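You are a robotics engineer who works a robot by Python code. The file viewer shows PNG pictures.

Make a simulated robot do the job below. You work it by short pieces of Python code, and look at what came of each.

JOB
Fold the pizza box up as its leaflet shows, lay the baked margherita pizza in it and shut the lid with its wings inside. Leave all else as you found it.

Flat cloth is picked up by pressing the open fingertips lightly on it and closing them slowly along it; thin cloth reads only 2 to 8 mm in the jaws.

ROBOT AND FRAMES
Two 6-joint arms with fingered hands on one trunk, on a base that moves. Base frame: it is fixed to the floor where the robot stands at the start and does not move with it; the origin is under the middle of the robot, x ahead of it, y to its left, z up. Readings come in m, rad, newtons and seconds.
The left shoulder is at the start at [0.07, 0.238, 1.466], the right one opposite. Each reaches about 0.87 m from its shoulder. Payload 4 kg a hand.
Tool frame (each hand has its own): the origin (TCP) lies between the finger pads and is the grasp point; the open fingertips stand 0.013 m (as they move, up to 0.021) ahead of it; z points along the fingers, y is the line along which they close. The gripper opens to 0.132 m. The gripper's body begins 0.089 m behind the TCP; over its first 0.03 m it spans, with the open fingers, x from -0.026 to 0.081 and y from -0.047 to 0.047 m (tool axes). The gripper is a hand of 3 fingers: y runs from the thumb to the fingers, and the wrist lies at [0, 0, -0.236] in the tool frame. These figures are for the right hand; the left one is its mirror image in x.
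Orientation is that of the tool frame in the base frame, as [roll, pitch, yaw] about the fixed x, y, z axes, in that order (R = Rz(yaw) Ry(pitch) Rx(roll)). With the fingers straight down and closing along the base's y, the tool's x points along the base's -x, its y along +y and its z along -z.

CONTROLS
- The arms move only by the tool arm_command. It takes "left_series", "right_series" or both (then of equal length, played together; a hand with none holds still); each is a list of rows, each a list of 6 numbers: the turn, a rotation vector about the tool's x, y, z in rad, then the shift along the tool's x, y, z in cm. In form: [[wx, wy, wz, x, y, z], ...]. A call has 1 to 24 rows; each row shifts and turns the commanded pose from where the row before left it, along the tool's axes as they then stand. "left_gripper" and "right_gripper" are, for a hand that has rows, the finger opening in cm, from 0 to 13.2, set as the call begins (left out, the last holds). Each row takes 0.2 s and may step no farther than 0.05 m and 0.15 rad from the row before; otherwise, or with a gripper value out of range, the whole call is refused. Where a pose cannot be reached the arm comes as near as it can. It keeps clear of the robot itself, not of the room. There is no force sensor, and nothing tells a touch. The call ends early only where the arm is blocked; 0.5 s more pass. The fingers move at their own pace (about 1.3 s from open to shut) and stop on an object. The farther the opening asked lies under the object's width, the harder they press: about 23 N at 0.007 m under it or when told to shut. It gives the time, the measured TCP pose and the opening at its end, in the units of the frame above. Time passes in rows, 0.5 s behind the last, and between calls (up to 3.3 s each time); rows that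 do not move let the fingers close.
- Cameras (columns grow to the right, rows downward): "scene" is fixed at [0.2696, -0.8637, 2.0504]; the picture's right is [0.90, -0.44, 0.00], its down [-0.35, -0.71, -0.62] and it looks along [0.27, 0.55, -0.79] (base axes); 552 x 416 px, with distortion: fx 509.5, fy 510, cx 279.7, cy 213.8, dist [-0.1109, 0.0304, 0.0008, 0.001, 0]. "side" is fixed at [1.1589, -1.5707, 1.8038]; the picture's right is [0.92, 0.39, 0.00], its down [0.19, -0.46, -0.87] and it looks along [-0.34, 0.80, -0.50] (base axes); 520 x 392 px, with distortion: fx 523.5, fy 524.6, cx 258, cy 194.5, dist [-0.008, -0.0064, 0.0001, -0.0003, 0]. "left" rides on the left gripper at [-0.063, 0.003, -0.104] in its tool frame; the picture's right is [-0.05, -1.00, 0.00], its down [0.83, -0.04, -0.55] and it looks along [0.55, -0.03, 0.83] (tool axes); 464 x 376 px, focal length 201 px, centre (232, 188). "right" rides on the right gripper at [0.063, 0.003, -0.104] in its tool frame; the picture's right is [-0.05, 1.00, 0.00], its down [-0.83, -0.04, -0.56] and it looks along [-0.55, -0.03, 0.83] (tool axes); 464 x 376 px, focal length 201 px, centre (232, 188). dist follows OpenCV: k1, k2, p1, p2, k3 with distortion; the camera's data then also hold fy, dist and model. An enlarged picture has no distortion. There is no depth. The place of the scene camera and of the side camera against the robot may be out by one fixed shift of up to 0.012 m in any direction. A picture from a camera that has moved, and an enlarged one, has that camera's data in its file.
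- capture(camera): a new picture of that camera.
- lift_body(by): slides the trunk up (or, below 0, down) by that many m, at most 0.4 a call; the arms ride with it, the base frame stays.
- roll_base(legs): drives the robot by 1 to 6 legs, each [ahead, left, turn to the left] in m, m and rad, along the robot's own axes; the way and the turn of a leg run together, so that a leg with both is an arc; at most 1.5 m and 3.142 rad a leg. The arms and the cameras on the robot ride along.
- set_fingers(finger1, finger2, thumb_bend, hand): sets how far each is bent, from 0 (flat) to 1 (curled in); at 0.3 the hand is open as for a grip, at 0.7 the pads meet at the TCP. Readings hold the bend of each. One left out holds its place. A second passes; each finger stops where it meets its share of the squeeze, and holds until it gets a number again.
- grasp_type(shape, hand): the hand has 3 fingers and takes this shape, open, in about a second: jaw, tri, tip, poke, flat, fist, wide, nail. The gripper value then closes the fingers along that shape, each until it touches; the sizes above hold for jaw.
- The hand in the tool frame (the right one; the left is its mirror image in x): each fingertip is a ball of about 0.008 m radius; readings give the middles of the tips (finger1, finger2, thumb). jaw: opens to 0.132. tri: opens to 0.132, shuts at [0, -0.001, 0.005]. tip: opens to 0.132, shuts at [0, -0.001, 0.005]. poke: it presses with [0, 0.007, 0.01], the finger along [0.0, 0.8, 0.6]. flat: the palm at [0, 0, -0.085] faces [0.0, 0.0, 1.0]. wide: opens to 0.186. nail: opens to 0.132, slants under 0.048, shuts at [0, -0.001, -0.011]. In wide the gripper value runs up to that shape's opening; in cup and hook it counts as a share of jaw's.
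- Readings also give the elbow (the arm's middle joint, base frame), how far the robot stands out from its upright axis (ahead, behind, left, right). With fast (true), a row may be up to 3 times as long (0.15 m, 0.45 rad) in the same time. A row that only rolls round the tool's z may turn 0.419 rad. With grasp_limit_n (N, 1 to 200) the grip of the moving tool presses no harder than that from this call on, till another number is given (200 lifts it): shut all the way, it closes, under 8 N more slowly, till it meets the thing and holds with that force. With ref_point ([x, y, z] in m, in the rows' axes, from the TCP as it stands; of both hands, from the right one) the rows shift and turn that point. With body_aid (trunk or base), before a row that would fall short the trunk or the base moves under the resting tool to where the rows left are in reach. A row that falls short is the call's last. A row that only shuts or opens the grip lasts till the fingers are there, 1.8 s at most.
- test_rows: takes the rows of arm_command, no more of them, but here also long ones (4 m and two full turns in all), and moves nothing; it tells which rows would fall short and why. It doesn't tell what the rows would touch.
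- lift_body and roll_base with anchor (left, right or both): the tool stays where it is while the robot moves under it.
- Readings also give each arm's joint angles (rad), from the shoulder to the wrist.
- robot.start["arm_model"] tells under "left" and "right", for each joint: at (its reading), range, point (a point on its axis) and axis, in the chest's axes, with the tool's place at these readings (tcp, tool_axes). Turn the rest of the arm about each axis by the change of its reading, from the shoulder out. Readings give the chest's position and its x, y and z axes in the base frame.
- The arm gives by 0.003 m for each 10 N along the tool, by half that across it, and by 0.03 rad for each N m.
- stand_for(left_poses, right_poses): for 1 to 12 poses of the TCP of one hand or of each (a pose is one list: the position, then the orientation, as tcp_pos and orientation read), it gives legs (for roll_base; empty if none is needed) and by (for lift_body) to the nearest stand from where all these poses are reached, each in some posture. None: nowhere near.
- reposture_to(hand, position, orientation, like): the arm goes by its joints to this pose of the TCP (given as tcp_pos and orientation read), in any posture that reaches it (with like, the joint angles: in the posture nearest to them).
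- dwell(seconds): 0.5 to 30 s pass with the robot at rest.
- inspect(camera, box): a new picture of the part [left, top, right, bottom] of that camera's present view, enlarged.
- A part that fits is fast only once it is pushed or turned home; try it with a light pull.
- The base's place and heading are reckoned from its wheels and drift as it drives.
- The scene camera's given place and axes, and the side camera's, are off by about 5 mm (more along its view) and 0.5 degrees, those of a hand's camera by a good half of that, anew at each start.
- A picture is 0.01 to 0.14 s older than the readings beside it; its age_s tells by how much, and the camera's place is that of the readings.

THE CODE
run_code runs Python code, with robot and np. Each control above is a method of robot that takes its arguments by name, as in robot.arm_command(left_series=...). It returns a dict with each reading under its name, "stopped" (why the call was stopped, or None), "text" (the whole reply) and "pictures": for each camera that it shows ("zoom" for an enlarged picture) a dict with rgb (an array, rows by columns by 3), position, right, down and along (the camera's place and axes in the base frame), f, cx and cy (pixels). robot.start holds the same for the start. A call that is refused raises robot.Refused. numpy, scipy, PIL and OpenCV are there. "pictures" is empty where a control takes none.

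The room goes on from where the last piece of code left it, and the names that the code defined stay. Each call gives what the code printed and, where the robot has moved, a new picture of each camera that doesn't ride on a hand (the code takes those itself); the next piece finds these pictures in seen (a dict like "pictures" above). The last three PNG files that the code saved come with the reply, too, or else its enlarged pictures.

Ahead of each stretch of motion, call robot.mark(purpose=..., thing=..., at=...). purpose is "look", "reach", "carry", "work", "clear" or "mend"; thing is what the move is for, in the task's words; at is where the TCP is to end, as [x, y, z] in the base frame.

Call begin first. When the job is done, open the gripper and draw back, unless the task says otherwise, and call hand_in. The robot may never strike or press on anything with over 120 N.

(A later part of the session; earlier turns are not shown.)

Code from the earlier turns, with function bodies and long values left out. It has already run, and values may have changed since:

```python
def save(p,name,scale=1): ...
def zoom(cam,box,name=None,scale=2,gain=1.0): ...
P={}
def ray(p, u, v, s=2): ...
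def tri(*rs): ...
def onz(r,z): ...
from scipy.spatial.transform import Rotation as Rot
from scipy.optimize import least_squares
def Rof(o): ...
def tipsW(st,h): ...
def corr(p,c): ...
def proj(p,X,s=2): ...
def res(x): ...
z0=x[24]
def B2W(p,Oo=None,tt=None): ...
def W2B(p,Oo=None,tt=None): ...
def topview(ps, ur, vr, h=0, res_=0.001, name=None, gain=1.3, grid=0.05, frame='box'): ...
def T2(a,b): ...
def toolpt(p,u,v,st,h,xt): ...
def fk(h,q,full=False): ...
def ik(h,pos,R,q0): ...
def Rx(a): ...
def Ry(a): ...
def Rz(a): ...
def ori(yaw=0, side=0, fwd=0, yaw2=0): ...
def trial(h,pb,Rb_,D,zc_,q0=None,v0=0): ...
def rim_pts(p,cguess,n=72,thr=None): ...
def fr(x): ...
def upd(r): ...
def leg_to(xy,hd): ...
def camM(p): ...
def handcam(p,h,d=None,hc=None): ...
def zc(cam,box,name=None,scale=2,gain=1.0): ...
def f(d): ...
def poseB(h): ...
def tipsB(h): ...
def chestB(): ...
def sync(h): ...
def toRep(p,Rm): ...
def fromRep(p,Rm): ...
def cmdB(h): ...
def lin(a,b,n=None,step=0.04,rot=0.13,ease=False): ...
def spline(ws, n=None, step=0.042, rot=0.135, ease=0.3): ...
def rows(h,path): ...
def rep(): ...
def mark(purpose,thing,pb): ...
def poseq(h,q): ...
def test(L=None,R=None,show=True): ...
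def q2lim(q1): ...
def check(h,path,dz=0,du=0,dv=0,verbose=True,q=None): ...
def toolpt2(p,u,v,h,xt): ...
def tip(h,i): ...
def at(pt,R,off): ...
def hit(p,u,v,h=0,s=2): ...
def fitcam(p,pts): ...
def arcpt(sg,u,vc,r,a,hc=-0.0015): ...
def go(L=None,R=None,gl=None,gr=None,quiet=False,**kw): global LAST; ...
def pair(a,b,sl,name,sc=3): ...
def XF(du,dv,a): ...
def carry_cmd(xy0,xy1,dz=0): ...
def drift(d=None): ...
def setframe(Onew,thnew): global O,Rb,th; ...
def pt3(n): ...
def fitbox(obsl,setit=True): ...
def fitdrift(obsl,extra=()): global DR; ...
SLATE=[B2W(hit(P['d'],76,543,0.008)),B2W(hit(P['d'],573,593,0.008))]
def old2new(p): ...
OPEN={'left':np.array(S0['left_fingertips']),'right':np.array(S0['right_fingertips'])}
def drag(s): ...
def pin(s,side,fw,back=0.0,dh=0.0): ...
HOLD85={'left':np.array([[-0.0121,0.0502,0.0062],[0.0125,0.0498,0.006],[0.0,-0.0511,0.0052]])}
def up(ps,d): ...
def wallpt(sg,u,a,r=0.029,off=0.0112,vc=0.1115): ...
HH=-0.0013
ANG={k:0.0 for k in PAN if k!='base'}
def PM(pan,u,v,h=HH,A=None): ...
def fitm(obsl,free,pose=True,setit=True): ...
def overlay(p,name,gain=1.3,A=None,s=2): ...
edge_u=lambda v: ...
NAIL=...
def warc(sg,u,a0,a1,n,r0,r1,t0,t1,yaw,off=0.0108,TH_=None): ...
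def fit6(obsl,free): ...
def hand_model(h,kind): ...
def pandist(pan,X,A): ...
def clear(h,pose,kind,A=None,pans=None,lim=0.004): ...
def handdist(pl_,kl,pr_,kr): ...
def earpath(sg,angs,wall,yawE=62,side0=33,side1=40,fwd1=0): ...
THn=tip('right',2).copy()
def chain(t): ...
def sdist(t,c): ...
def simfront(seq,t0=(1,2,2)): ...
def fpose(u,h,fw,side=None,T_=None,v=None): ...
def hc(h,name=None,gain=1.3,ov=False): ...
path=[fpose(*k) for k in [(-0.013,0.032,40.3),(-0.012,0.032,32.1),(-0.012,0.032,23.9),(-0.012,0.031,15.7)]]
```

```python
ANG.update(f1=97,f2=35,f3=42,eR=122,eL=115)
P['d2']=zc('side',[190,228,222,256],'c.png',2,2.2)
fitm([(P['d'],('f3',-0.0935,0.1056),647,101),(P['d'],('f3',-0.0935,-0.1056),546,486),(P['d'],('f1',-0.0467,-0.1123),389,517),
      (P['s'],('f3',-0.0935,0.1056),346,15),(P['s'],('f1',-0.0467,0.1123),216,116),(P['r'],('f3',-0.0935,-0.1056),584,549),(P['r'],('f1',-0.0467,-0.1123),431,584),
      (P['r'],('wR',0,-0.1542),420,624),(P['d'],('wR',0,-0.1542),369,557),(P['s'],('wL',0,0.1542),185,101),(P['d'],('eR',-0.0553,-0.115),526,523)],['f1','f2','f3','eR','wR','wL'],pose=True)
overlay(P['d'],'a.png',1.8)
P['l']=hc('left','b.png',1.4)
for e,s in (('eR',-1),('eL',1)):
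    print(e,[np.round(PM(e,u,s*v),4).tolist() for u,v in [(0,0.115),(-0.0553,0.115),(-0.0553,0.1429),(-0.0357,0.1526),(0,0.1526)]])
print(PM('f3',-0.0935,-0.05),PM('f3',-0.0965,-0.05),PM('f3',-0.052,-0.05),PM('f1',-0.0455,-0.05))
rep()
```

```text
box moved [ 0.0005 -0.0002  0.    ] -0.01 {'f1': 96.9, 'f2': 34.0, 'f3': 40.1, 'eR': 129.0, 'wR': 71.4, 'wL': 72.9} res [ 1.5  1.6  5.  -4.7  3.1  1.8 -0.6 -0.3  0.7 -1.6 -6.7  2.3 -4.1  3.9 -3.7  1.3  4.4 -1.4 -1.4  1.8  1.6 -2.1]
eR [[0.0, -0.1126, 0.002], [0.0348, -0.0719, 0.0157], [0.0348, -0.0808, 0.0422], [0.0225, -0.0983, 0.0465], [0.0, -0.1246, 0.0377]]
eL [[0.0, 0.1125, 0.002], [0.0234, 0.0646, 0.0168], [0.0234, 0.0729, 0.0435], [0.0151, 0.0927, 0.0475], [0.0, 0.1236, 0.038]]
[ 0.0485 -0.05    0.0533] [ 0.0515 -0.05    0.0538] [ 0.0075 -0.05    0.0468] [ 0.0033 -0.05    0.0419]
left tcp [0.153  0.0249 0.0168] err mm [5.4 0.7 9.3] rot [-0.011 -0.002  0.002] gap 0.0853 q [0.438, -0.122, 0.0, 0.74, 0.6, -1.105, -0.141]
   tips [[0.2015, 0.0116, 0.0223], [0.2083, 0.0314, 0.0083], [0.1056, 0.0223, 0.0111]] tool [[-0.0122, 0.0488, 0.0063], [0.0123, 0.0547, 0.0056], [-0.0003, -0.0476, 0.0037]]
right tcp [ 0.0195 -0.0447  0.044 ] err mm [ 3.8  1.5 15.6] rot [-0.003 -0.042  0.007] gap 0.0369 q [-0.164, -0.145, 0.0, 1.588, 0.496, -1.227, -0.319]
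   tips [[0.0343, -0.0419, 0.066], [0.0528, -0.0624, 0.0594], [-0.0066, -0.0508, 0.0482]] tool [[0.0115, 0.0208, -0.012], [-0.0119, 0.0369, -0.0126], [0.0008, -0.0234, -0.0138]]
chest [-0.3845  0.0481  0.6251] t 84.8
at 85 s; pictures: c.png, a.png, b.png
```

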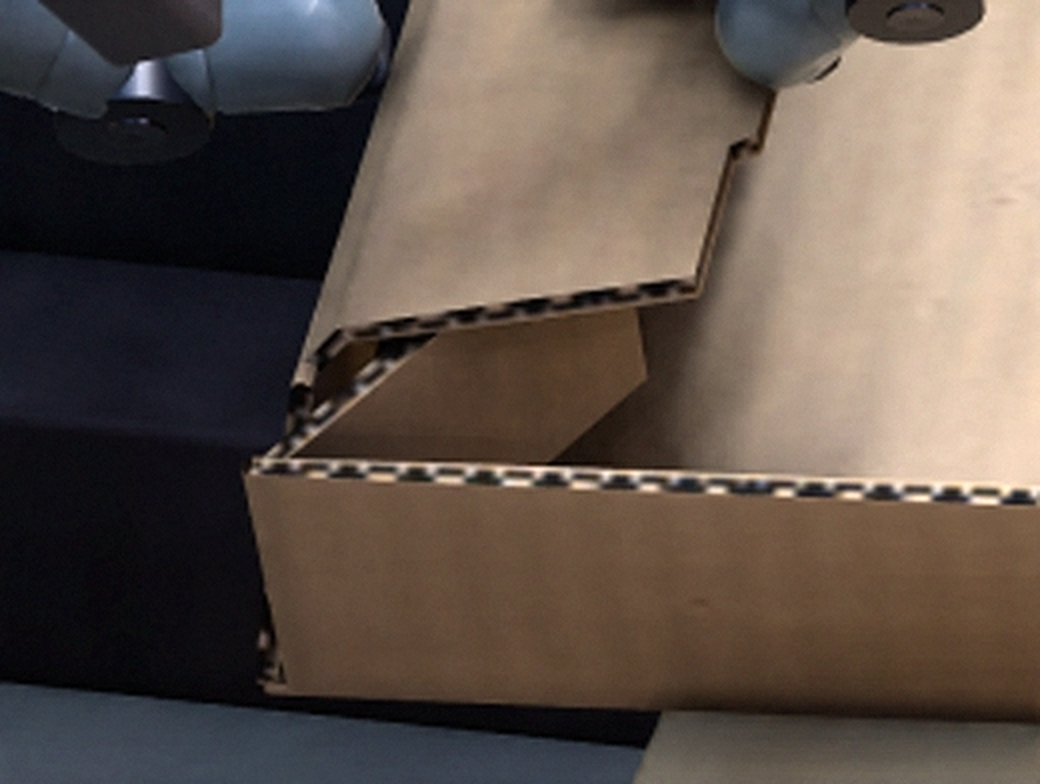

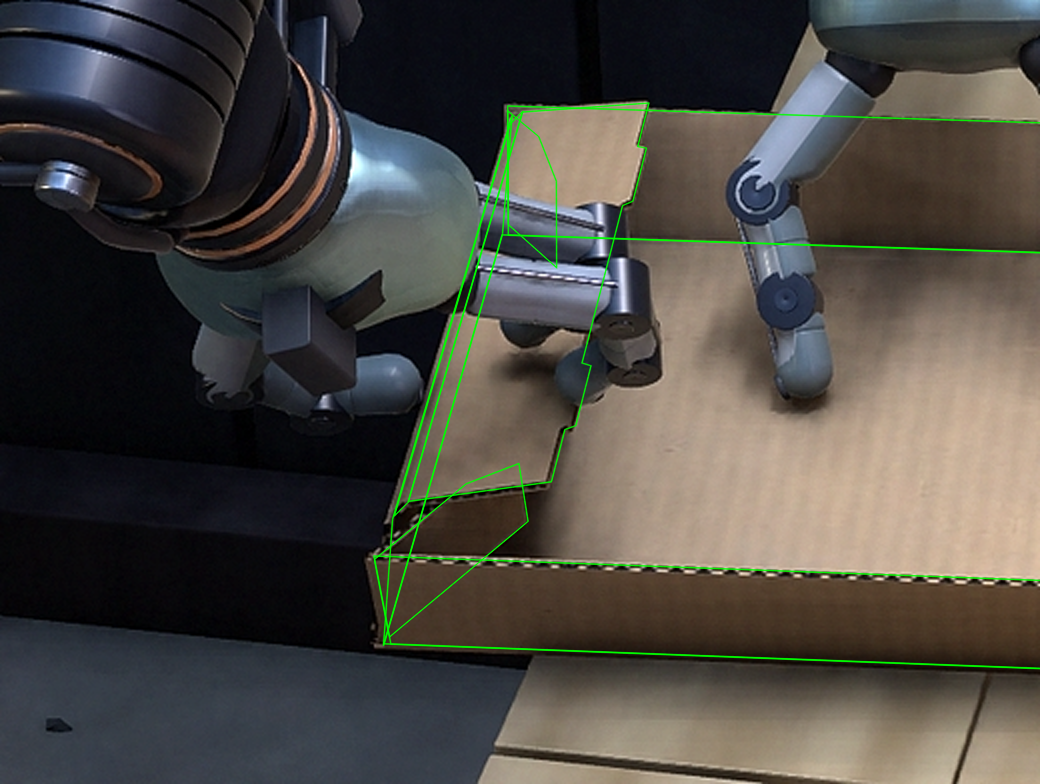

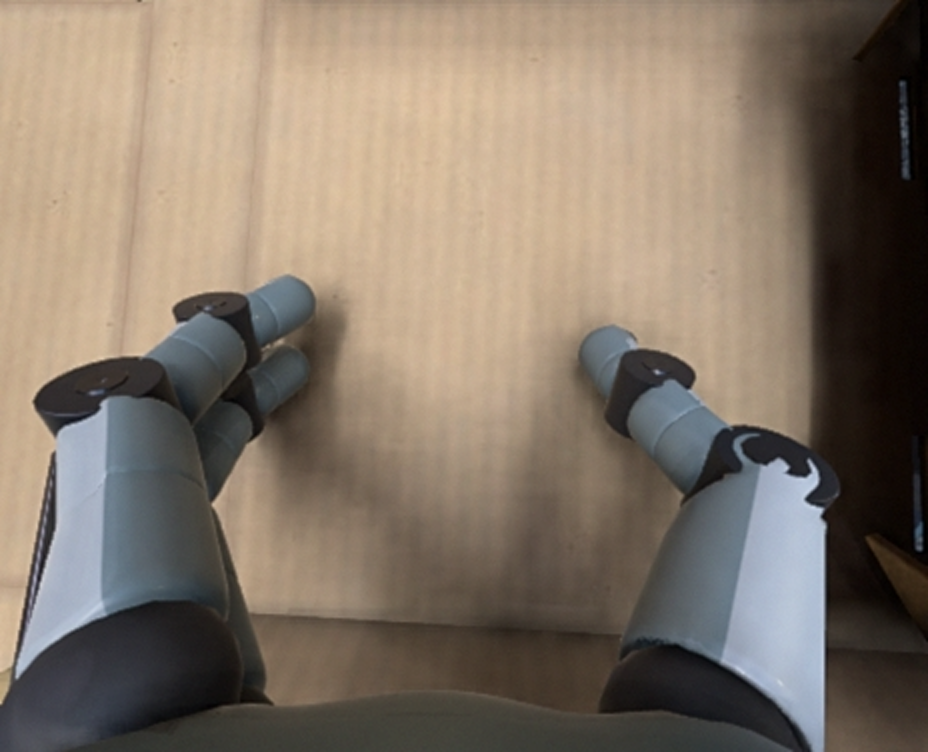

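```python
P['l2']=zc('left',[380,220,464,320],'b.png',2,3.0)
path=[fpose(-0.010,0.041,18)]
mark('mend','inner flap of the front wall',path[-1][0])
go(R=path)
P['d']=zc('side',[170,195,250,265],'a.png',2,1.8)
P['s']=zc('scene',[180,280,290,370],'c.png',2,1.5)
```

```text
left tcp [0.1544 0.0247 0.0164] err mm [6.9 0.4 8.9] rot [-0.007 -0.003  0.001] gap 0.0845 q [0.433, -0.12, 0.0, 0.754, 0.597, -1.11, -0.138]
   tips [[0.203, 0.0122, 0.0234], [0.2095, 0.0313, 0.0085], [0.1071, 0.0221, 0.0106]] tool [[-0.0123, 0.0489, 0.0045], [0.0121, 0.0545, 0.0051], [-0.0003, -0.0476, 0.0037]]
right tcp [ 0.0205 -0.0459  0.0466] err mm [2.2 0.5 7.1] rot [-0.002 -0.023  0.007] gap 0.036 q [-0.18, -0.147, 0.0, 1.609, 0.497, -1.215, -0.335]
   tips [[0.0348, -0.0432, 0.0689], [0.0529, -0.0629, 0.0606], [-0.0045, -0.0514, 0.0483]] tool [[0.0115, 0.0208, -0.012], [-0.0122, 0.0357, -0.0107], [0.0002, -0.0229, -0.0116]]
chest [-0.3823  0.0468  0.6248] t 85.5
at 85 s; pictures: scene, side, b.png, a.png, c.png
```

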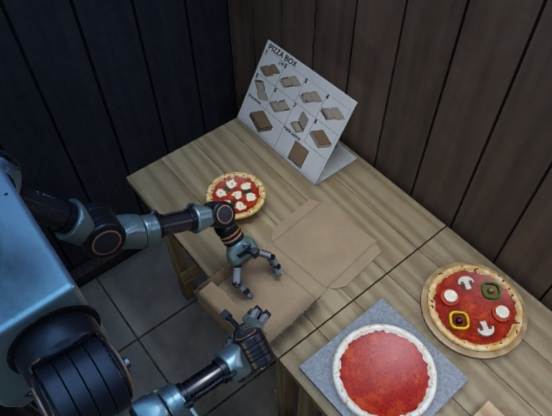

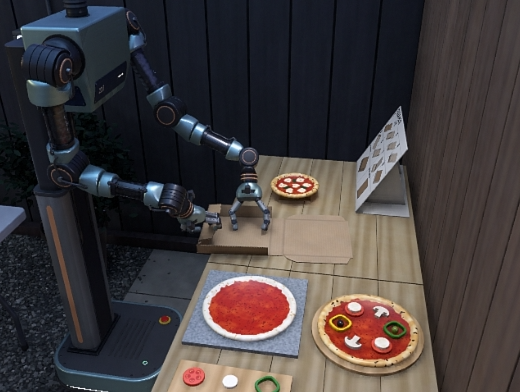

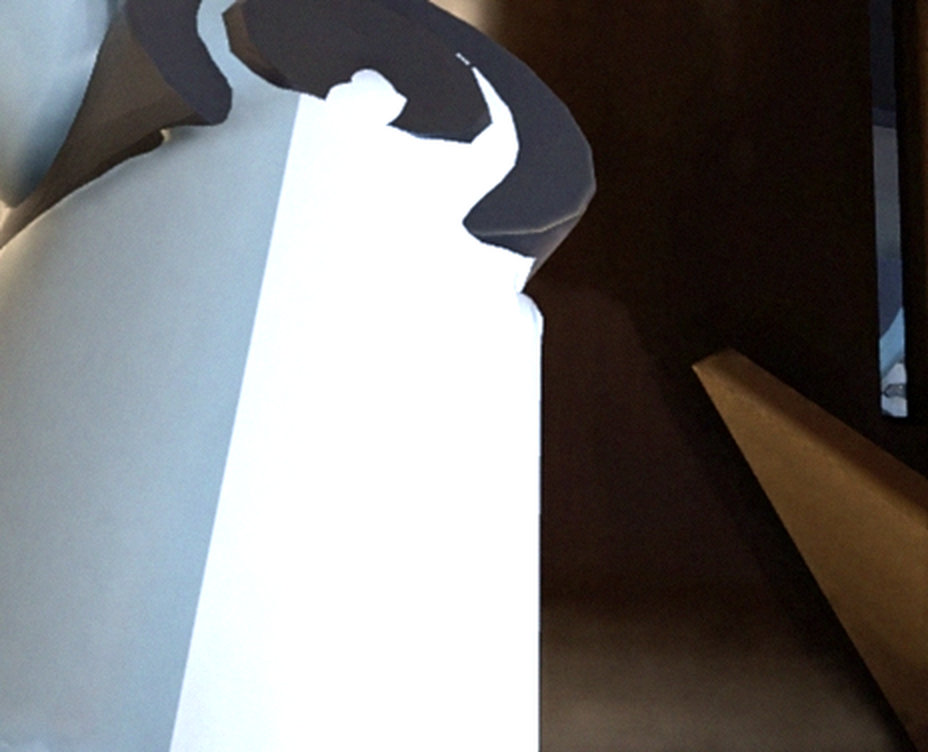

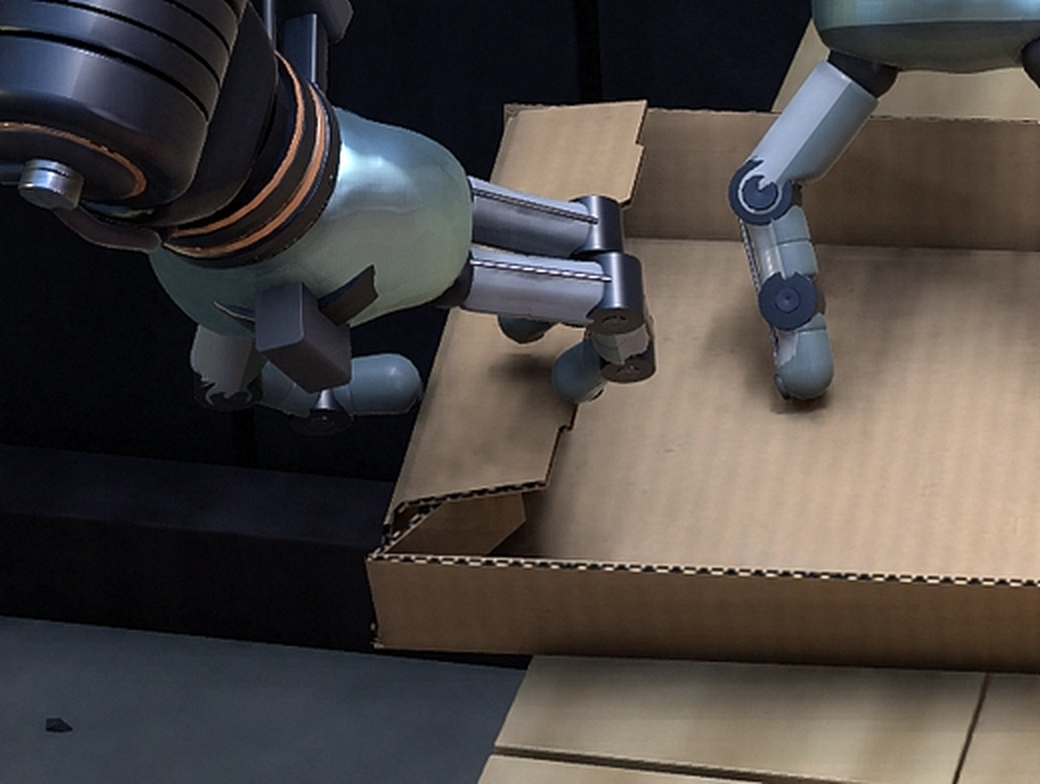

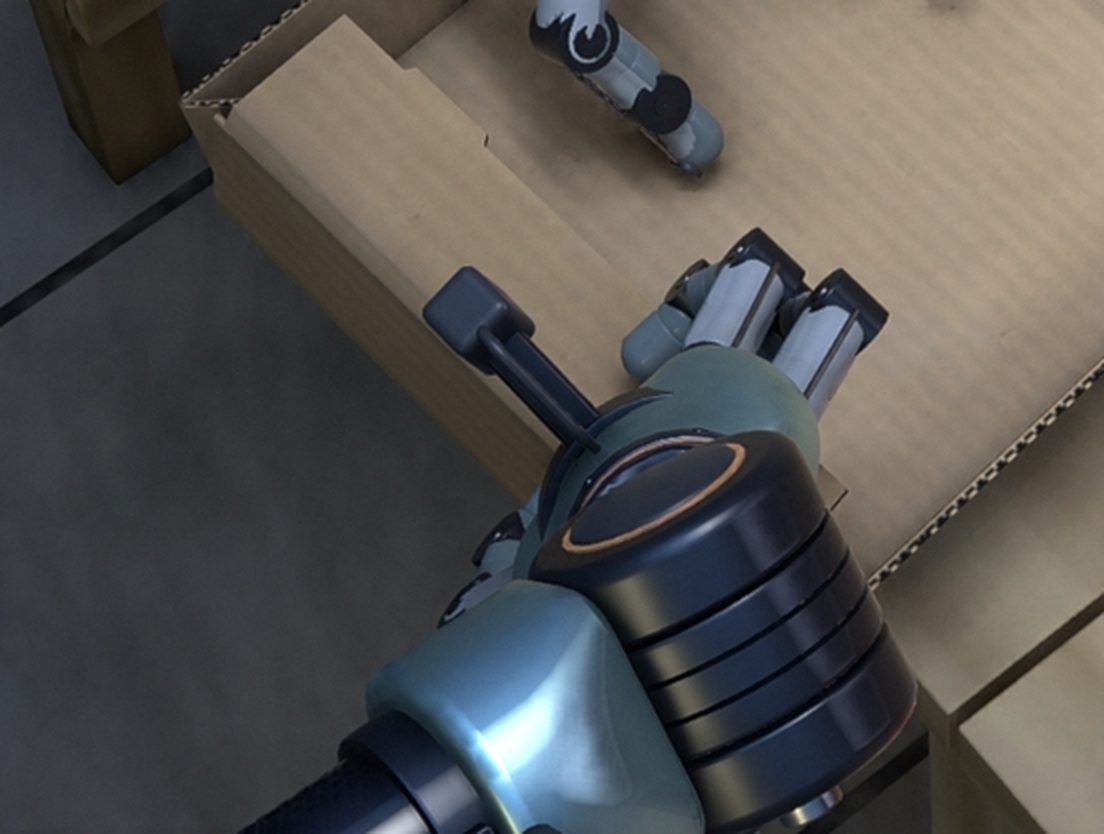

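```python
print(OPEN,HOLD85,NAIL)
for nm,w in dict(pizza=(0.578,0.095,z0),leafBR=(0.831,0.049,z0),leafFoot=(1.016,0.093,z0),leafTR=(0.977,0.082,1.065),leafBL=(0.733,0.455,z0)).items(): print(nm,W2B(np.array(w)))
print('slate',SLATE,[W2B(np.r_[s[:2],z0]) for s in np.array(SLATE)])
print([ (j['range']) for j in robot.start['arm_model']['left']['joints']] if 'joints' in robot.start['arm_model']['left'] else robot.start['arm_model']['left'])
```

```text
{'left': array([[-0.0121,  0.0739,  0.0045],
       [ 0.0119,  0.0741,  0.0049],
       [-0.0006, -0.0758,  0.0043]]), 'right': array([[ 0.0121,  0.0742,  0.005 ],
       [-0.0109,  0.0738,  0.0048],
       [-0.0001, -0.0749,  0.0044]])} {'left': array([[-0.0121,  0.0502,  0.0062],
       [ 0.0125,  0.0498,  0.006 ],
       [ 0.    , -0.0511,  0.0052]]), 'right': array([[ 0.0121,  0.0502,  0.0062],
       [-0.0125,  0.0498,  0.006 ],
       [-0.    , -0.0511,  0.0052]])} {'left': array([[-0.0124,  0.0275, -0.0103],
       [ 0.0121,  0.0282, -0.0113],
       [ 0.0003, -0.029 , -0.0125]]), 'right': array([[ 0.0116,  0.0277, -0.0101],
       [-0.0116,  0.0283, -0.0109],
       [ 0.0002, -0.0285, -0.012 ]])}
pizza [0.3053 0.2947 0.    ]
leafBR [0.5287 0.1674 0.    ]
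leafFoot [0.7178 0.1475 0.    ]
leafTR [0.6773 0.15   0.2627]
leafBL [0.571  0.5829 0.    ]
slate [array([ 0.5081, -0.4661,  0.8103]), array([ 0.7988, -0.3939,  0.8103])] [array([ 0.0531, -0.2113,  0.    ]), array([ 0.3512, -0.2397,  0.    ])]
{'at': [0.50632, -0.1686, 0.0, 1.31598, -0.15149, -1.82439, 1.6153], 'range': [[-1.15192, 2.96706], [-0.40143, 2.56563], [0.0, 0.0], [0.03491, 2.51327], [-2.86234, 2.86234], [-2.00713, 2.00713], [-3.00197, 3.00197]], 'point': [[0.0666, 0.1702, 0.0003], [0.0666, 0.24, 0.0002], [0.1128, 0.2237, -0.0826], [0.2466, 0.1858, -0.2611], [0.3515, 0.1766, -0.2641], [0.5587, 0.1677, -0.2095], [0.5589, 0.1675, -0.2645]], 'axis': [[0.0, -1.0, 0.0016], [0.8734, 0.0008, 0.4869], [0.0, 0.0, 0.0], [-0.0817, -0.9856, 0.1481], [-0.9662, 0.0419, -0.2543], [-0.0439, -0.999, 0.0021], [-0.0035, 0.0023, 1.0]], 'slides': [False, False, False, False, False, False, False], 'tcp': [0.5595, 0.1671, -0.4458], 'tool_axes': [[-1.0, -0.0007, -0.0035], [-0.0007, 1.0, -0.0023], [0.0035, -0.0023, -1.0]]}
at 85 s; pictures: none, as the robot has not moved
```

```python
def fchain(tip,base,Ls=(0.047,0.033,0.0235)):
    # planar 3-link chain with about equal curl in both outer joints
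    tip=np.array(tip);base=np.array(base);sg=np.sign(base[0])
    def pts(x):
        a=x[0];p=[base]
        for i,l in enumerate(Ls):
            p.append(p[-1]+l*np.array([sg*np.sin(a),np.cos(a)])); a=a-x[1]*(1.0 if i==0 else 0.6)
        return np.array(p)
    s=least_squares(lambda x:pts(x)[-1]-tip,[0.6,0.5],bounds=([-1,0],[1.6,1.6])); p=pts(s.x); p[-1]=tip
    return [tuple(a) for a in p]
def jawtips(gap):
    y=np.interp(gap,[0,8.5,13.2],[0.0085,0.0505,0.0745]); z=np.interp(gap,[0,5,8.5,13.2],[0.0045,0.006,0.0057,0.0046]); return y,z
def jawkind(gap):
    y,z=jawtips(gap); return (fchain((-y-0.0005,z-0.0003),(-0.030,-0.088)),fchain((y-0.0003,z+0.0003),(0.036,-0.092)))
print(np.round(jawkind(8.5)[0],4).tolist(),np.round(jawkind(13.2)[0],4).tolist())
def two(h,T,F,lean,gap,fing=0,anchor='T'):
    # pose with the thumb ball at T and finger (0: finger1) in the direction of F; lean>0: wrist to the hand's own outer side
    m=-1 if h=='left' else 1; y,z=jawtips(gap)
    t=np.array([0,-y-0.0005,z-0.0003]); f=np.array([m*0.012*(1 if fing==0 else -1),y-0.0003,z+0.0003])
    d=np.array(F,float)-T; d/=np.linalg.norm(d); e=(f-t)/np.linalg.norm(f-t)
    zb=np.array([0,0,-1.]); zb-=d*(zb@d); zb/=np.linalg.norm(zb); zt=np.array([0,0,1.]); zt-=e*(zt@e); zt/=np.linalg.norm(zt)
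    zb=Rot.from_rotvec(d*np.radians(lean)*m).apply(zb)
    R=np.c_[d,zb,np.cross(d,zb)]@np.c_[e,zt,np.cross(e,zt)].T
    return (np.array(T,float)-R@t,R) if anchor=='T' else (np.array(F,float)-R@f,R)
def ballsof(h,pose,gap):
    m=-1 if h=='left' else 1; y,z=jawtips(gap)
    return pose[0]+np.array([[m*0.012,y-0.0003,z+0.0003],[-m*0.012,y-0.0003,z+0.0003],[0,-y-0.0005,z-0.0003]])@pose[1].T
def flapA(phi,f1=90,**k): return dict(ANG,f1=f1,f2=(phi+90-f1)*0.46,f3=(phi+90-f1)*0.54,**k)
def flapball(phi,r,v,f1=90,off=0.0095): return PM('f3',-0.052-r,v,HH-off,flapA(phi,f1))
def Lpose(T,vf,hf=0.031,lean=33,gap=13.2):
    y,_=jawtips(gap); D=np.hypot(2*y+0.0002,0.012); du=np.sqrt(D**2-(vf-T[1])**2-(hf-T[2])**2)
    return two('left',np.array(T),(T[0]+du,vf,hf),lean,gap)
VT=0.055
seqL=[(60,0.037),(90,0.035),(120,0.032),(150,0.0285),(180,0.025)]
pl=[Lpose(flapball(a,r,VT),0.1208) for a,r in seqL]
for (a,r),p_ in zip(seqL,pl):
    print(a,np.round(ballsof('left',p_,13.2),3).tolist(),'wrist',np.round(p_[0]-0.236*p_[1][:,2],3),clear('left',p_,jawkind(13.2),A=flapA(a,wL=90,wR=90,eL=90,eR=90),lim=0.003))
    check('left',[p_],du=-0.06,dv=0.01)
pr_=two('right',np.array([-0.0113,-0.055,0.033]),(0.035,-0.1208,0.031),35,6.4)
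print(np.round(ballsof('right',pr_,6.4),3).tolist(),np.round(pr_[0]-0.236*pr_[1][:,2],3))
for a in (60,90,120): print(a,clear('right',pr_,jawkind(6.4),A=flapA(a,wL=90,wR=90,eL=90,eR=90),lim=0.003))
check('right',[pr_],du=-0.06,dv=0.01)
print([handdist(p_,jawkind(13.2),pr_,jawkind(6.4)) for p_ in pl])
```

```text
[[-0.03, -0.088], [-0.0575, -0.0499], [-0.0585, -0.0169], [-0.051, 0.0054]] [[-0.03, -0.088], [-0.0559, -0.0488], [-0.0685, -0.0183], [-0.075, 0.0043]]
60 [[0.155, 0.121, 0.031], [0.141, 0.136, 0.019], [0.028, 0.055, 0.075]] wrist [0.08  0.235 0.243] {'wL:f1.2': 1.7, 'wL:f1.tip': -0.5, 'f3:th.2': 1.6, 'f3:th.tip': -1.3}
left 1 err 0.0000 margin 0.37 chest 0.142 elbow 1.05 q [ 0.33 -0.03  0.    1.05  0.62 -1.32  0.61]
90 [[0.169, 0.121, 0.031], [0.157, 0.137, 0.018], [0.037, 0.055, 0.057]] wrist [0.072 0.224 0.24 ] {'wL:f1.2': 1.5, 'wL:f1.tip': -0.5, 'f3:th.tip': -1.3}
left 1 err 0.0000 margin 0.35 chest 0.119 elbow 1.07 q [ 0.31 -0.05  0.    1.07  0.55 -1.23  0.55]
120 [[0.17, 0.121, 0.031], [0.159, 0.138, 0.018], [0.036, 0.055, 0.038]] wrist [0.051 0.214 0.233] {'wL:f1.2': 1.2, 'wL:f1.tip': -0.5, 'f3:th.2': 2.8, 'f3:th.tip': -1.3}
left 1 err 0.0000 margin 0.32 chest 0.091 elbow 1.14 q [ 0.24 -0.08  0.    1.14  0.47 -1.13  0.5 ]
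150 [[0.161, 0.121, 0.031], [0.151, 0.138, 0.018], [0.027, 0.055, 0.025]] wrist [0.025 0.206 0.226] {'wL:f1.2': 1.0, 'wL:f1.tip': -0.5, 'f3:th.2': 0.9, 'f3:th.tip': -1.3}
left 1 err 0.0000 margin 0.30 chest 0.065 elbow 1.21 q [ 0.16 -0.11  0.    1.21  0.41 -1.06  0.47]
180 [[0.148, 0.121, 0.031], [0.138, 0.138, 0.018], [0.014, 0.055, 0.018]] wrist [0.004 0.202 0.222] {'wL:f1.2': 0.9, 'wL:f1.tip': -0.5, 'eL:th.1': 2.9, 'eL:th.2': -0.2, 'f1:th.2': 1.7, 'f2:th.1': -2.3, 'f2:th.2': -2.8, 'f3:th.1': -2.3, 'f3:th.2': -4.7, 'f3:th.tip': -1.3}
left 1 err 0.0000 margin 0.28 chest 0.047 elbow 1.28 q [ 0.1  -0.12  0.    1.28  0.38 -1.03  0.45]
[[0.035, -0.122, 0.031], [0.017, -0.13, 0.017], [-0.011, -0.055, 0.033]] [-0.104 -0.173  0.227]
60 {'wR:f1.tip': 0.2, 'eR:th.tip': 0.9, 'f1:th.2': 2.2, 'f1:th.tip': -1.5, 'f2:th.2': 3.0, 'f2:th.tip': 2.3}
90 {'wR:f1.tip': 0.2, 'eR:th.tip': 0.9, 'f1:th.2': 2.2, 'f1:th.tip': -1.5, 'f2:th.2': 3.0, 'f2:th.tip': 2.3}
120 {'wR:f1.tip': 0.2, 'eR:th.tip': 0.9, 'f1:th.2': 2.2, 'f1:th.tip': -1.5, 'f2:th.2': 3.0, 'f2:th.tip': 2.3}
right 1 err 0.0000 margin 0.29 chest 0.063 elbow 1.55 q [-0.15 -0.11  0.    1.55  0.37 -0.98  0.85]
[(0.102, 'th.tip', 'th.2'), (0.104, 'th.tip', 'th.tip'), (0.101, 'th.tip', 'th.tip'), (0.098, 'th.tip', 'th.tip'), (0.095, 'th.tip', 'th.tip')]
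at 85 s; pictures: none, as the robot has not moved
```

```python
for vt in (0.06,0.07,0.08):
  for lean in (22,27,33):
    for hf in (0.024,0.03):
        p_=Lpose(flapball(180,0.025,vt),0.1208,hf,lean)
        c=clear('left',p_,jawkind(13.2),A=flapA(180,wL=90,wR=90,eL=90,eR=90),lim=0.006)
        q=check('left',[p_],du=-0.06,dv=0.01,verbose=False)[0]
        print(vt,lean,hf,'low finger h %.3f'%ballsof('left',p_,13.2)[1,2],{k:v for k,v in c.items() if k in('f3:th.2','f3:th.1','f3:th.tip','wL:f1.2','wL:f1.1','wL:th.2','wL:th.1')},'chest %.3f'%(q[1]-q2lim(q[0])))
```

```text
0.06 22 0.024 low finger h 0.015 {'wL:f1.2': 0.3, 'f3:th.1': 1.8, 'f3:th.2': -1.9, 'f3:th.tip': -1.3} chest -0.003
0.06 22 0.03 low finger h 0.021 {'wL:f1.2': 0.2, 'f3:th.1': 0.9, 'f3:th.2': -2.7, 'f3:th.tip': -1.3} chest -0.018
0.06 27 0.024 low finger h 0.013 {'wL:f1.2': 0.7, 'f3:th.1': 0.7, 'f3:th.2': -2.6, 'f3:th.tip': -1.3} chest 0.033
0.06 27 0.03 low finger h 0.019 {'wL:f1.2': 0.6, 'f3:th.1': -0.2, 'f3:th.2': -3.3, 'f3:th.tip': -1.3} chest 0.019
0.06 33 0.024 low finger h 0.011 {'wL:f1.2': 1.2, 'f3:th.1': -0.5, 'f3:th.2': -3.4, 'f3:th.tip': -1.3} chest 0.075
0.06 33 0.03 low finger h 0.017 {'wL:f1.2': 1.1, 'f3:th.1': -1.5, 'f3:th.2': -4.1, 'f3:th.tip': -1.3} chest 0.063
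0.07 22 0.024 low finger h 0.015 {'wL:f1.2': 0.5, 'f3:th.1': 2.8, 'f3:th.2': -1.2, 'f3:th.tip': -1.3} chest 0.019
0.07 22 0.03 low finger h 0.021 {'wL:f1.2': 0.4, 'f3:th.1': 1.9, 'f3:th.2': -2.0, 'f3:th.tip': -1.3} chest 0.006
0.07 27 0.024 low finger h 0.013 {'wL:f1.2': 0.9, 'f3:th.1': 1.9, 'f3:th.2': -1.7, 'f3:th.tip': -1.3} chest 0.056
0.07 27 0.03 low finger h 0.019 {'wL:f1.2': 0.9, 'f3:th.1': 0.9, 'f3:th.2': -2.5, 'f3:th.tip': -1.3} chest 0.045
0.07 33 0.024 low finger h 0.011 {'wL:f1.2': 1.4, 'f3:th.1': 0.9, 'f3:th.2': -2.4, 'f3:th.tip': -1.3} chest 0.099
0.07 33 0.03 low finger h 0.017 {'wL:f1.2': 1.3, 'f3:th.1': -0.1, 'f3:th.2': -3.1, 'f3:th.tip': -1.3} chest 0.089
0.08 22 0.024 low finger h 0.015 {'wL:f1.2': 0.7, 'f3:th.1': 3.8, 'f3:th.2': -0.6, 'f3:th.tip': -1.3} chest 0.039
0.08 22 0.03 low finger h 0.021 {'wL:f1.2': 0.6, 'f3:th.1': 2.8, 'f3:th.2': -1.3, 'f3:th.tip': -1.3} chest 0.028
0.08 27 0.024 low finger h 0.013 {'wL:th.1': 4.3, 'wL:f1.2': 1.1, 'f3:th.1': 3.0, 'f3:th.2': -0.9, 'f3:th.tip': -1.3} chest 0.077
0.08 27 0.03 low finger h 0.019 {'wL:th.1': 4.9, 'wL:f1.2': 1.1, 'f3:th.1': 2.0, 'f3:th.2': -1.7, 'f3:th.tip': -1.3} chest 0.067
0.08 33 0.024 low finger h 0.011 {'wL:th.1': 0.5, 'wL:th.2': 4.9, 'wL:f1.2': 1.6, 'f3:th.1': 2.2, 'f3:th.2': -1.4, 'f3:th.tip': -1.3} chest 0.120
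0.08 33 0.03 low finger h 0.017 {'wL:th.1': 1.1, 'wL:th.2': 5.1, 'wL:f1.2': 1.6, 'f3:th.1': 1.2, 'f3:th.2': -2.1, 'f3:th.tip': -1.3} chest 0.113
at 85 s; pictures: none, as the robot has not moved
```

```python
path=[fpose(u,h,p,T_=THn) for u,h,p in [(-0.015,0.043,26),(-0.019,0.038,34),(-0.018,0.034,42),(-0.014,0.033,49),(-0.012,0.033,55)]]
check('right',path)
mark('mend','inner flap of the front wall',path[-1][0])
go(R=path,gr=4.2)
P['d']=zc('side',[170,195,250,265],'a.png',2,1.8)
P['s']=zc('scene',[180,280,290,370],'b.png',2,1.5)
P['r']=hc('right','c.png',1.6)
```

```text
right 5 err 0.0000 margin 0.26 chest 0.031 elbow 1.55 q [-0.4  -0.12  0.    1.55  1.17 -0.65 -1.25]
left tcp [0.1549 0.0245 0.0163] err mm [7.4 0.2 8.8] rot [-0.007 -0.001 -0.   ] gap 0.0846 q [0.435, -0.12, 0.0, 0.749, 0.597, -1.11, -0.138]
   tips [[0.2039, 0.0113, 0.0215], [0.21, 0.0311, 0.0083], [0.1061, 0.0222, 0.0105]] tool [[-0.0118, 0.0492, 0.0064], [0.0121, 0.0545, 0.0051], [-0.0001, -0.0491, 0.0036]]
right tcp [ 0.0107 -0.0469  0.0531] err mm [-2.4 -0.4  1.7] rot [0.003 0.004 0.004] gap 0.0416 q [-0.417, -0.119, 0.0, 1.573, 1.155, -0.66, -1.243]
   tips [[0.0111, -0.0434, 0.0816], [0.0331, -0.0612, 0.0846], [-0.0139, -0.0533, 0.0377]] tool [[0.0118, 0.0234, -0.0116], [-0.0116, 0.0389, -0.0069], [-0.0001, -0.0266, -0.0132]]
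chest [-0.382   0.0464  0.625 ] t 87.0
at 87 s; pictures: scene, side, a.png, b.png, c.png
```

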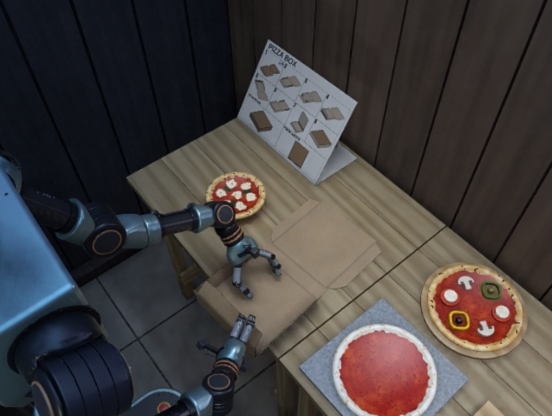

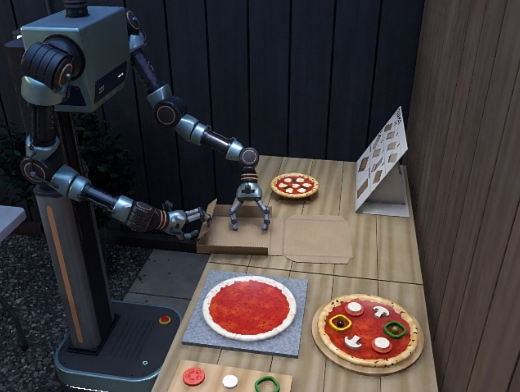

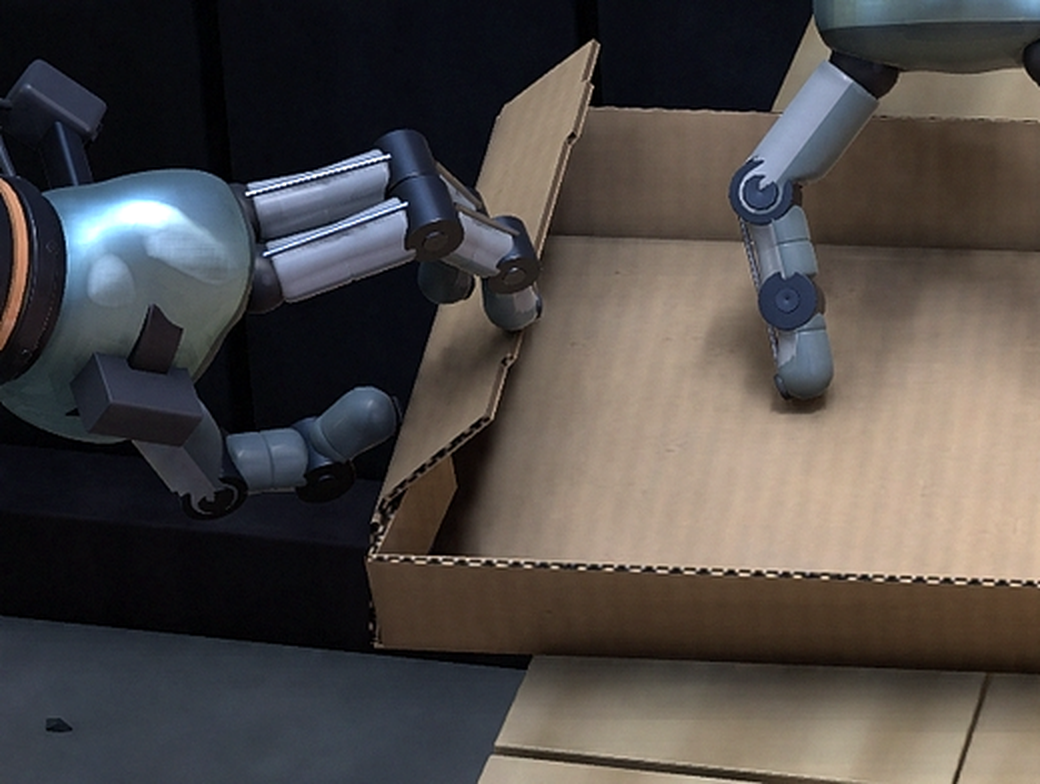

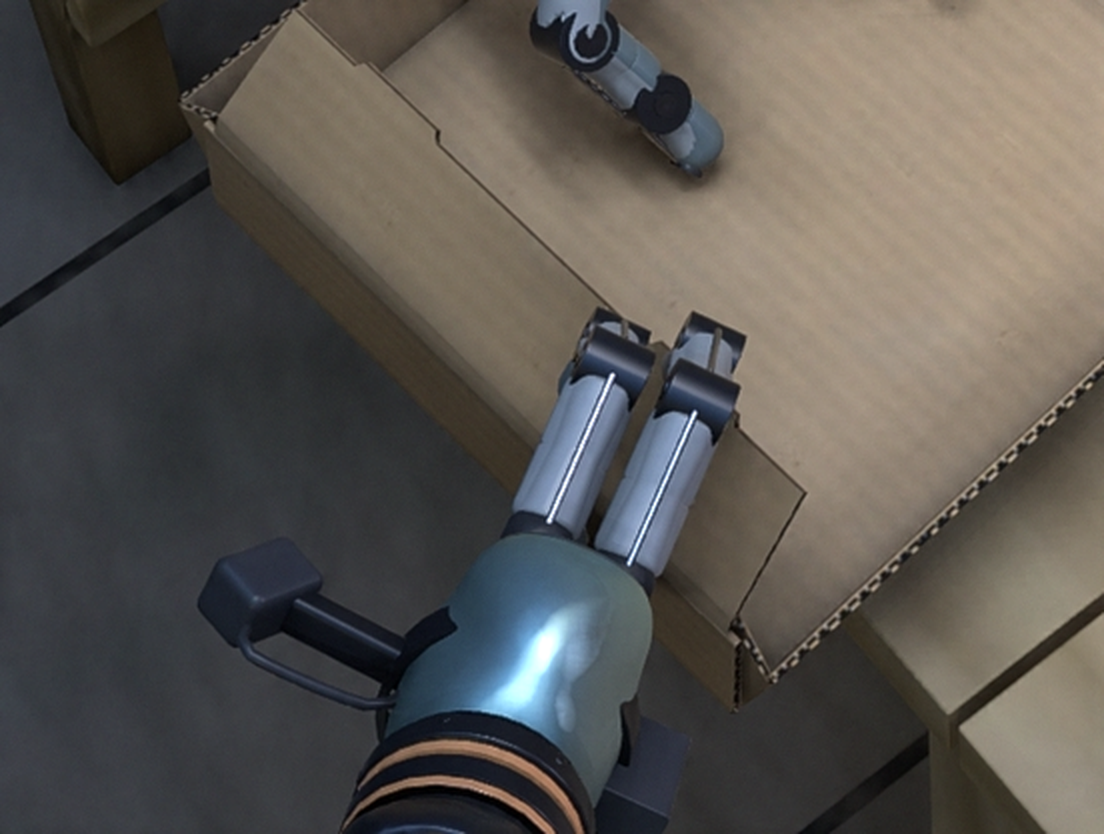

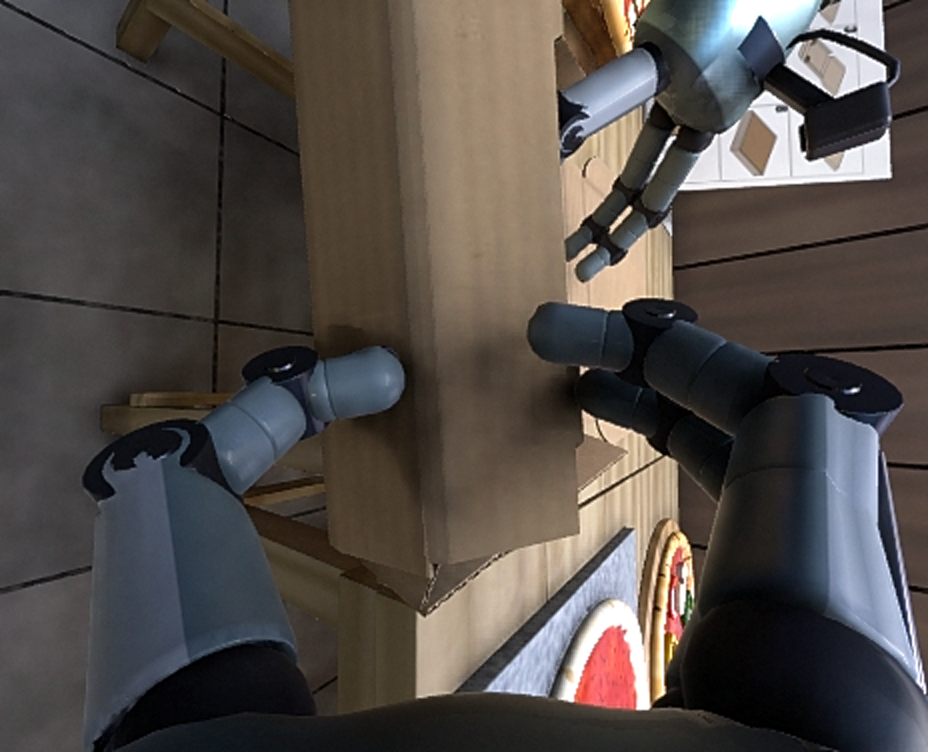

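```python
SH=np.array([0.06,-0.01,0])
def shift(pose,d): return (np.array(pose[0])+d,pose[1])
VT=0.075
Lh=shift(Lpose(flapball(55,0.035,VT),0.150,0.031,28,13.2),SH+[0.008,0,0.04])
l0=cmdB('left')
pathL=spline([l0,shift(l0,[0.003,0.008,0.05]),(np.array([0.17,0.07,0.095]),Rot.from_matrix(l0[1]).as_matrix()@Rot.from_rotvec(0.5*Rot.from_matrix(l0[1].T@Lh[1]).as_rotvec()).as_matrix()),Lh],step=0.035,rot=0.11)
r0=cmdB('right'); T0=r0[0]+r0[1]@THn
r1=at(T0+SH,Rz(-2)@r0[1],THn)
n=len(pathL); pathR=[r0]+lin(r0,r1,n=n-1,ease=True)
print(n)
for a,b in zip(pathL,pathR):
    d=(b[0]+b[1]@THn)-T0
    print(np.round(ballsof('left',a,8.5),3).tolist(),np.round(d,3),clear('left',shift(a,-d),'hold',A=flapA(55),lim=0.01),handdist(a,'hold',b,'nail4'))
check('left',pathL);check('right',pathR); test(pathL,pathR)
```

```text
9
[[0.199, 0.014, 0.042], [0.2, 0.034, 0.028], [0.098, 0.024, 0.029]] [0. 0. 0.] {} (0.098, 'th.2', 'f1.tip')
[[0.201, 0.021, 0.065], [0.202, 0.04, 0.051], [0.1, 0.029, 0.053]] [ 0.006 -0.001  0.   ] {} (0.093, 'th.tip', 'f1.tip')
[[0.208, 0.034, 0.078], [0.206, 0.053, 0.063], [0.106, 0.034, 0.072]] [ 0.013 -0.002  0.   ] {} (0.093, 'th.tip', 'f1.tip')
[[0.217, 0.051, 0.087], [0.212, 0.07, 0.073], [0.115, 0.042, 0.088]] [ 0.021 -0.004 -0.   ] {} (0.099, 'th.tip', 'f1.tip')
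[[0.222, 0.069, 0.09], [0.214, 0.087, 0.076], [0.122, 0.05, 0.098]] [ 0.03  -0.005  0.   ] {} (0.107, 'th.tip', 'f1.tip')
[[0.22, 0.085, 0.086], [0.21, 0.103, 0.074], [0.122, 0.058, 0.101]] [ 0.039 -0.006  0.   ] {} (0.11, 'th.tip', 'f1.tip')
[[0.214, 0.101, 0.083], [0.201, 0.118, 0.071], [0.12, 0.065, 0.103]] [ 0.047 -0.008  0.   ] {} (0.113, 'th.tip', 'f1.tip')
[[0.205, 0.115, 0.08], [0.191, 0.131, 0.069], [0.116, 0.072, 0.105]] [ 0.054 -0.009  0.   ] {} (0.116, 'th.tip', 'f1.tip')
[[0.195, 0.126, 0.078], [0.18, 0.141, 0.068], [0.11, 0.078, 0.107]] [ 0.06 -0.01  0.  ] {} (0.12, 'th.tip', 'f1.tip')
left 9 err 0.0000 margin 0.27 chest 0.044 elbow 0.90 q [ 0.3  -0.01  0.    1.25  0.56 -1.48  0.77]
right 9 err 0.0000 margin 0.28 chest 0.053 elbow 1.43 q [-0.24 -0.11  0.    1.43  1.12 -0.62 -1.16]
every row is in reach
at 87 s; pictures: scene, side
```

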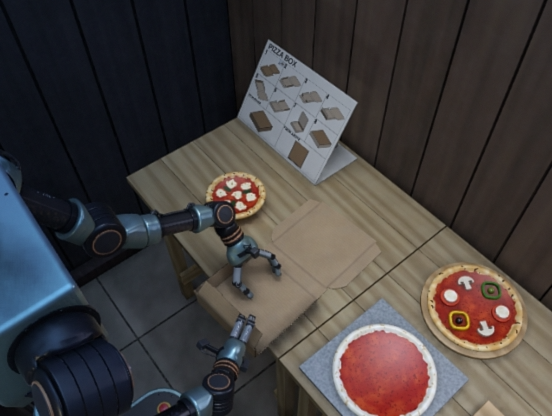

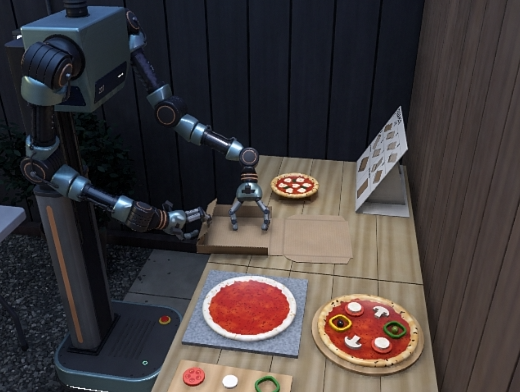

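```python
mark('carry','pizza box, slid back onto the table',pathR[-1][0])
go(L=pathL,R=pathR,gl=13.2)
P['d']=zc('side',[180,185,380,285],'a.png',2,1.5)
P['s']=zc('scene',[180,160,420,380],'b.png',2,1.3)
```

```text
left tcp [0.1522 0.1108 0.0912] err mm [ 3.1  1.8 -3.5] rot [ 0.002  0.004 -0.005] gap 0.1316 q [0.297, -0.002, 0.0, 1.258, 0.56, -1.491, 0.771]
   tips [[0.2164, 0.1424, 0.0673], [0.2011, 0.1566, 0.0572], [0.0947, 0.0674, 0.1125]] tool [[-0.0113, 0.0744, 0.0045], [0.0119, 0.074, 0.0051], [0.0005, -0.075, 0.0042]]
right tcp [ 0.0719 -0.0575  0.053 ] err mm [-1.4 -0.1  1.6] rot [ 0.003 -0.001  0.004] gap 0.0411 q [-0.257, -0.106, 0.0, 1.456, 1.115, -0.628, -1.161]
   tips [[0.0723, -0.054, 0.0815], [0.0934, -0.0722, 0.0834], [0.0476, -0.0618, 0.037]] tool [[0.0118, 0.0234, -0.0116], [-0.0116, 0.0378, -0.0064], [0.0007, -0.0268, -0.012]]
chest [-0.3785  0.0459  0.6242] t 89.8
at 90 s; pictures: scene, side, a.png, b.png
```

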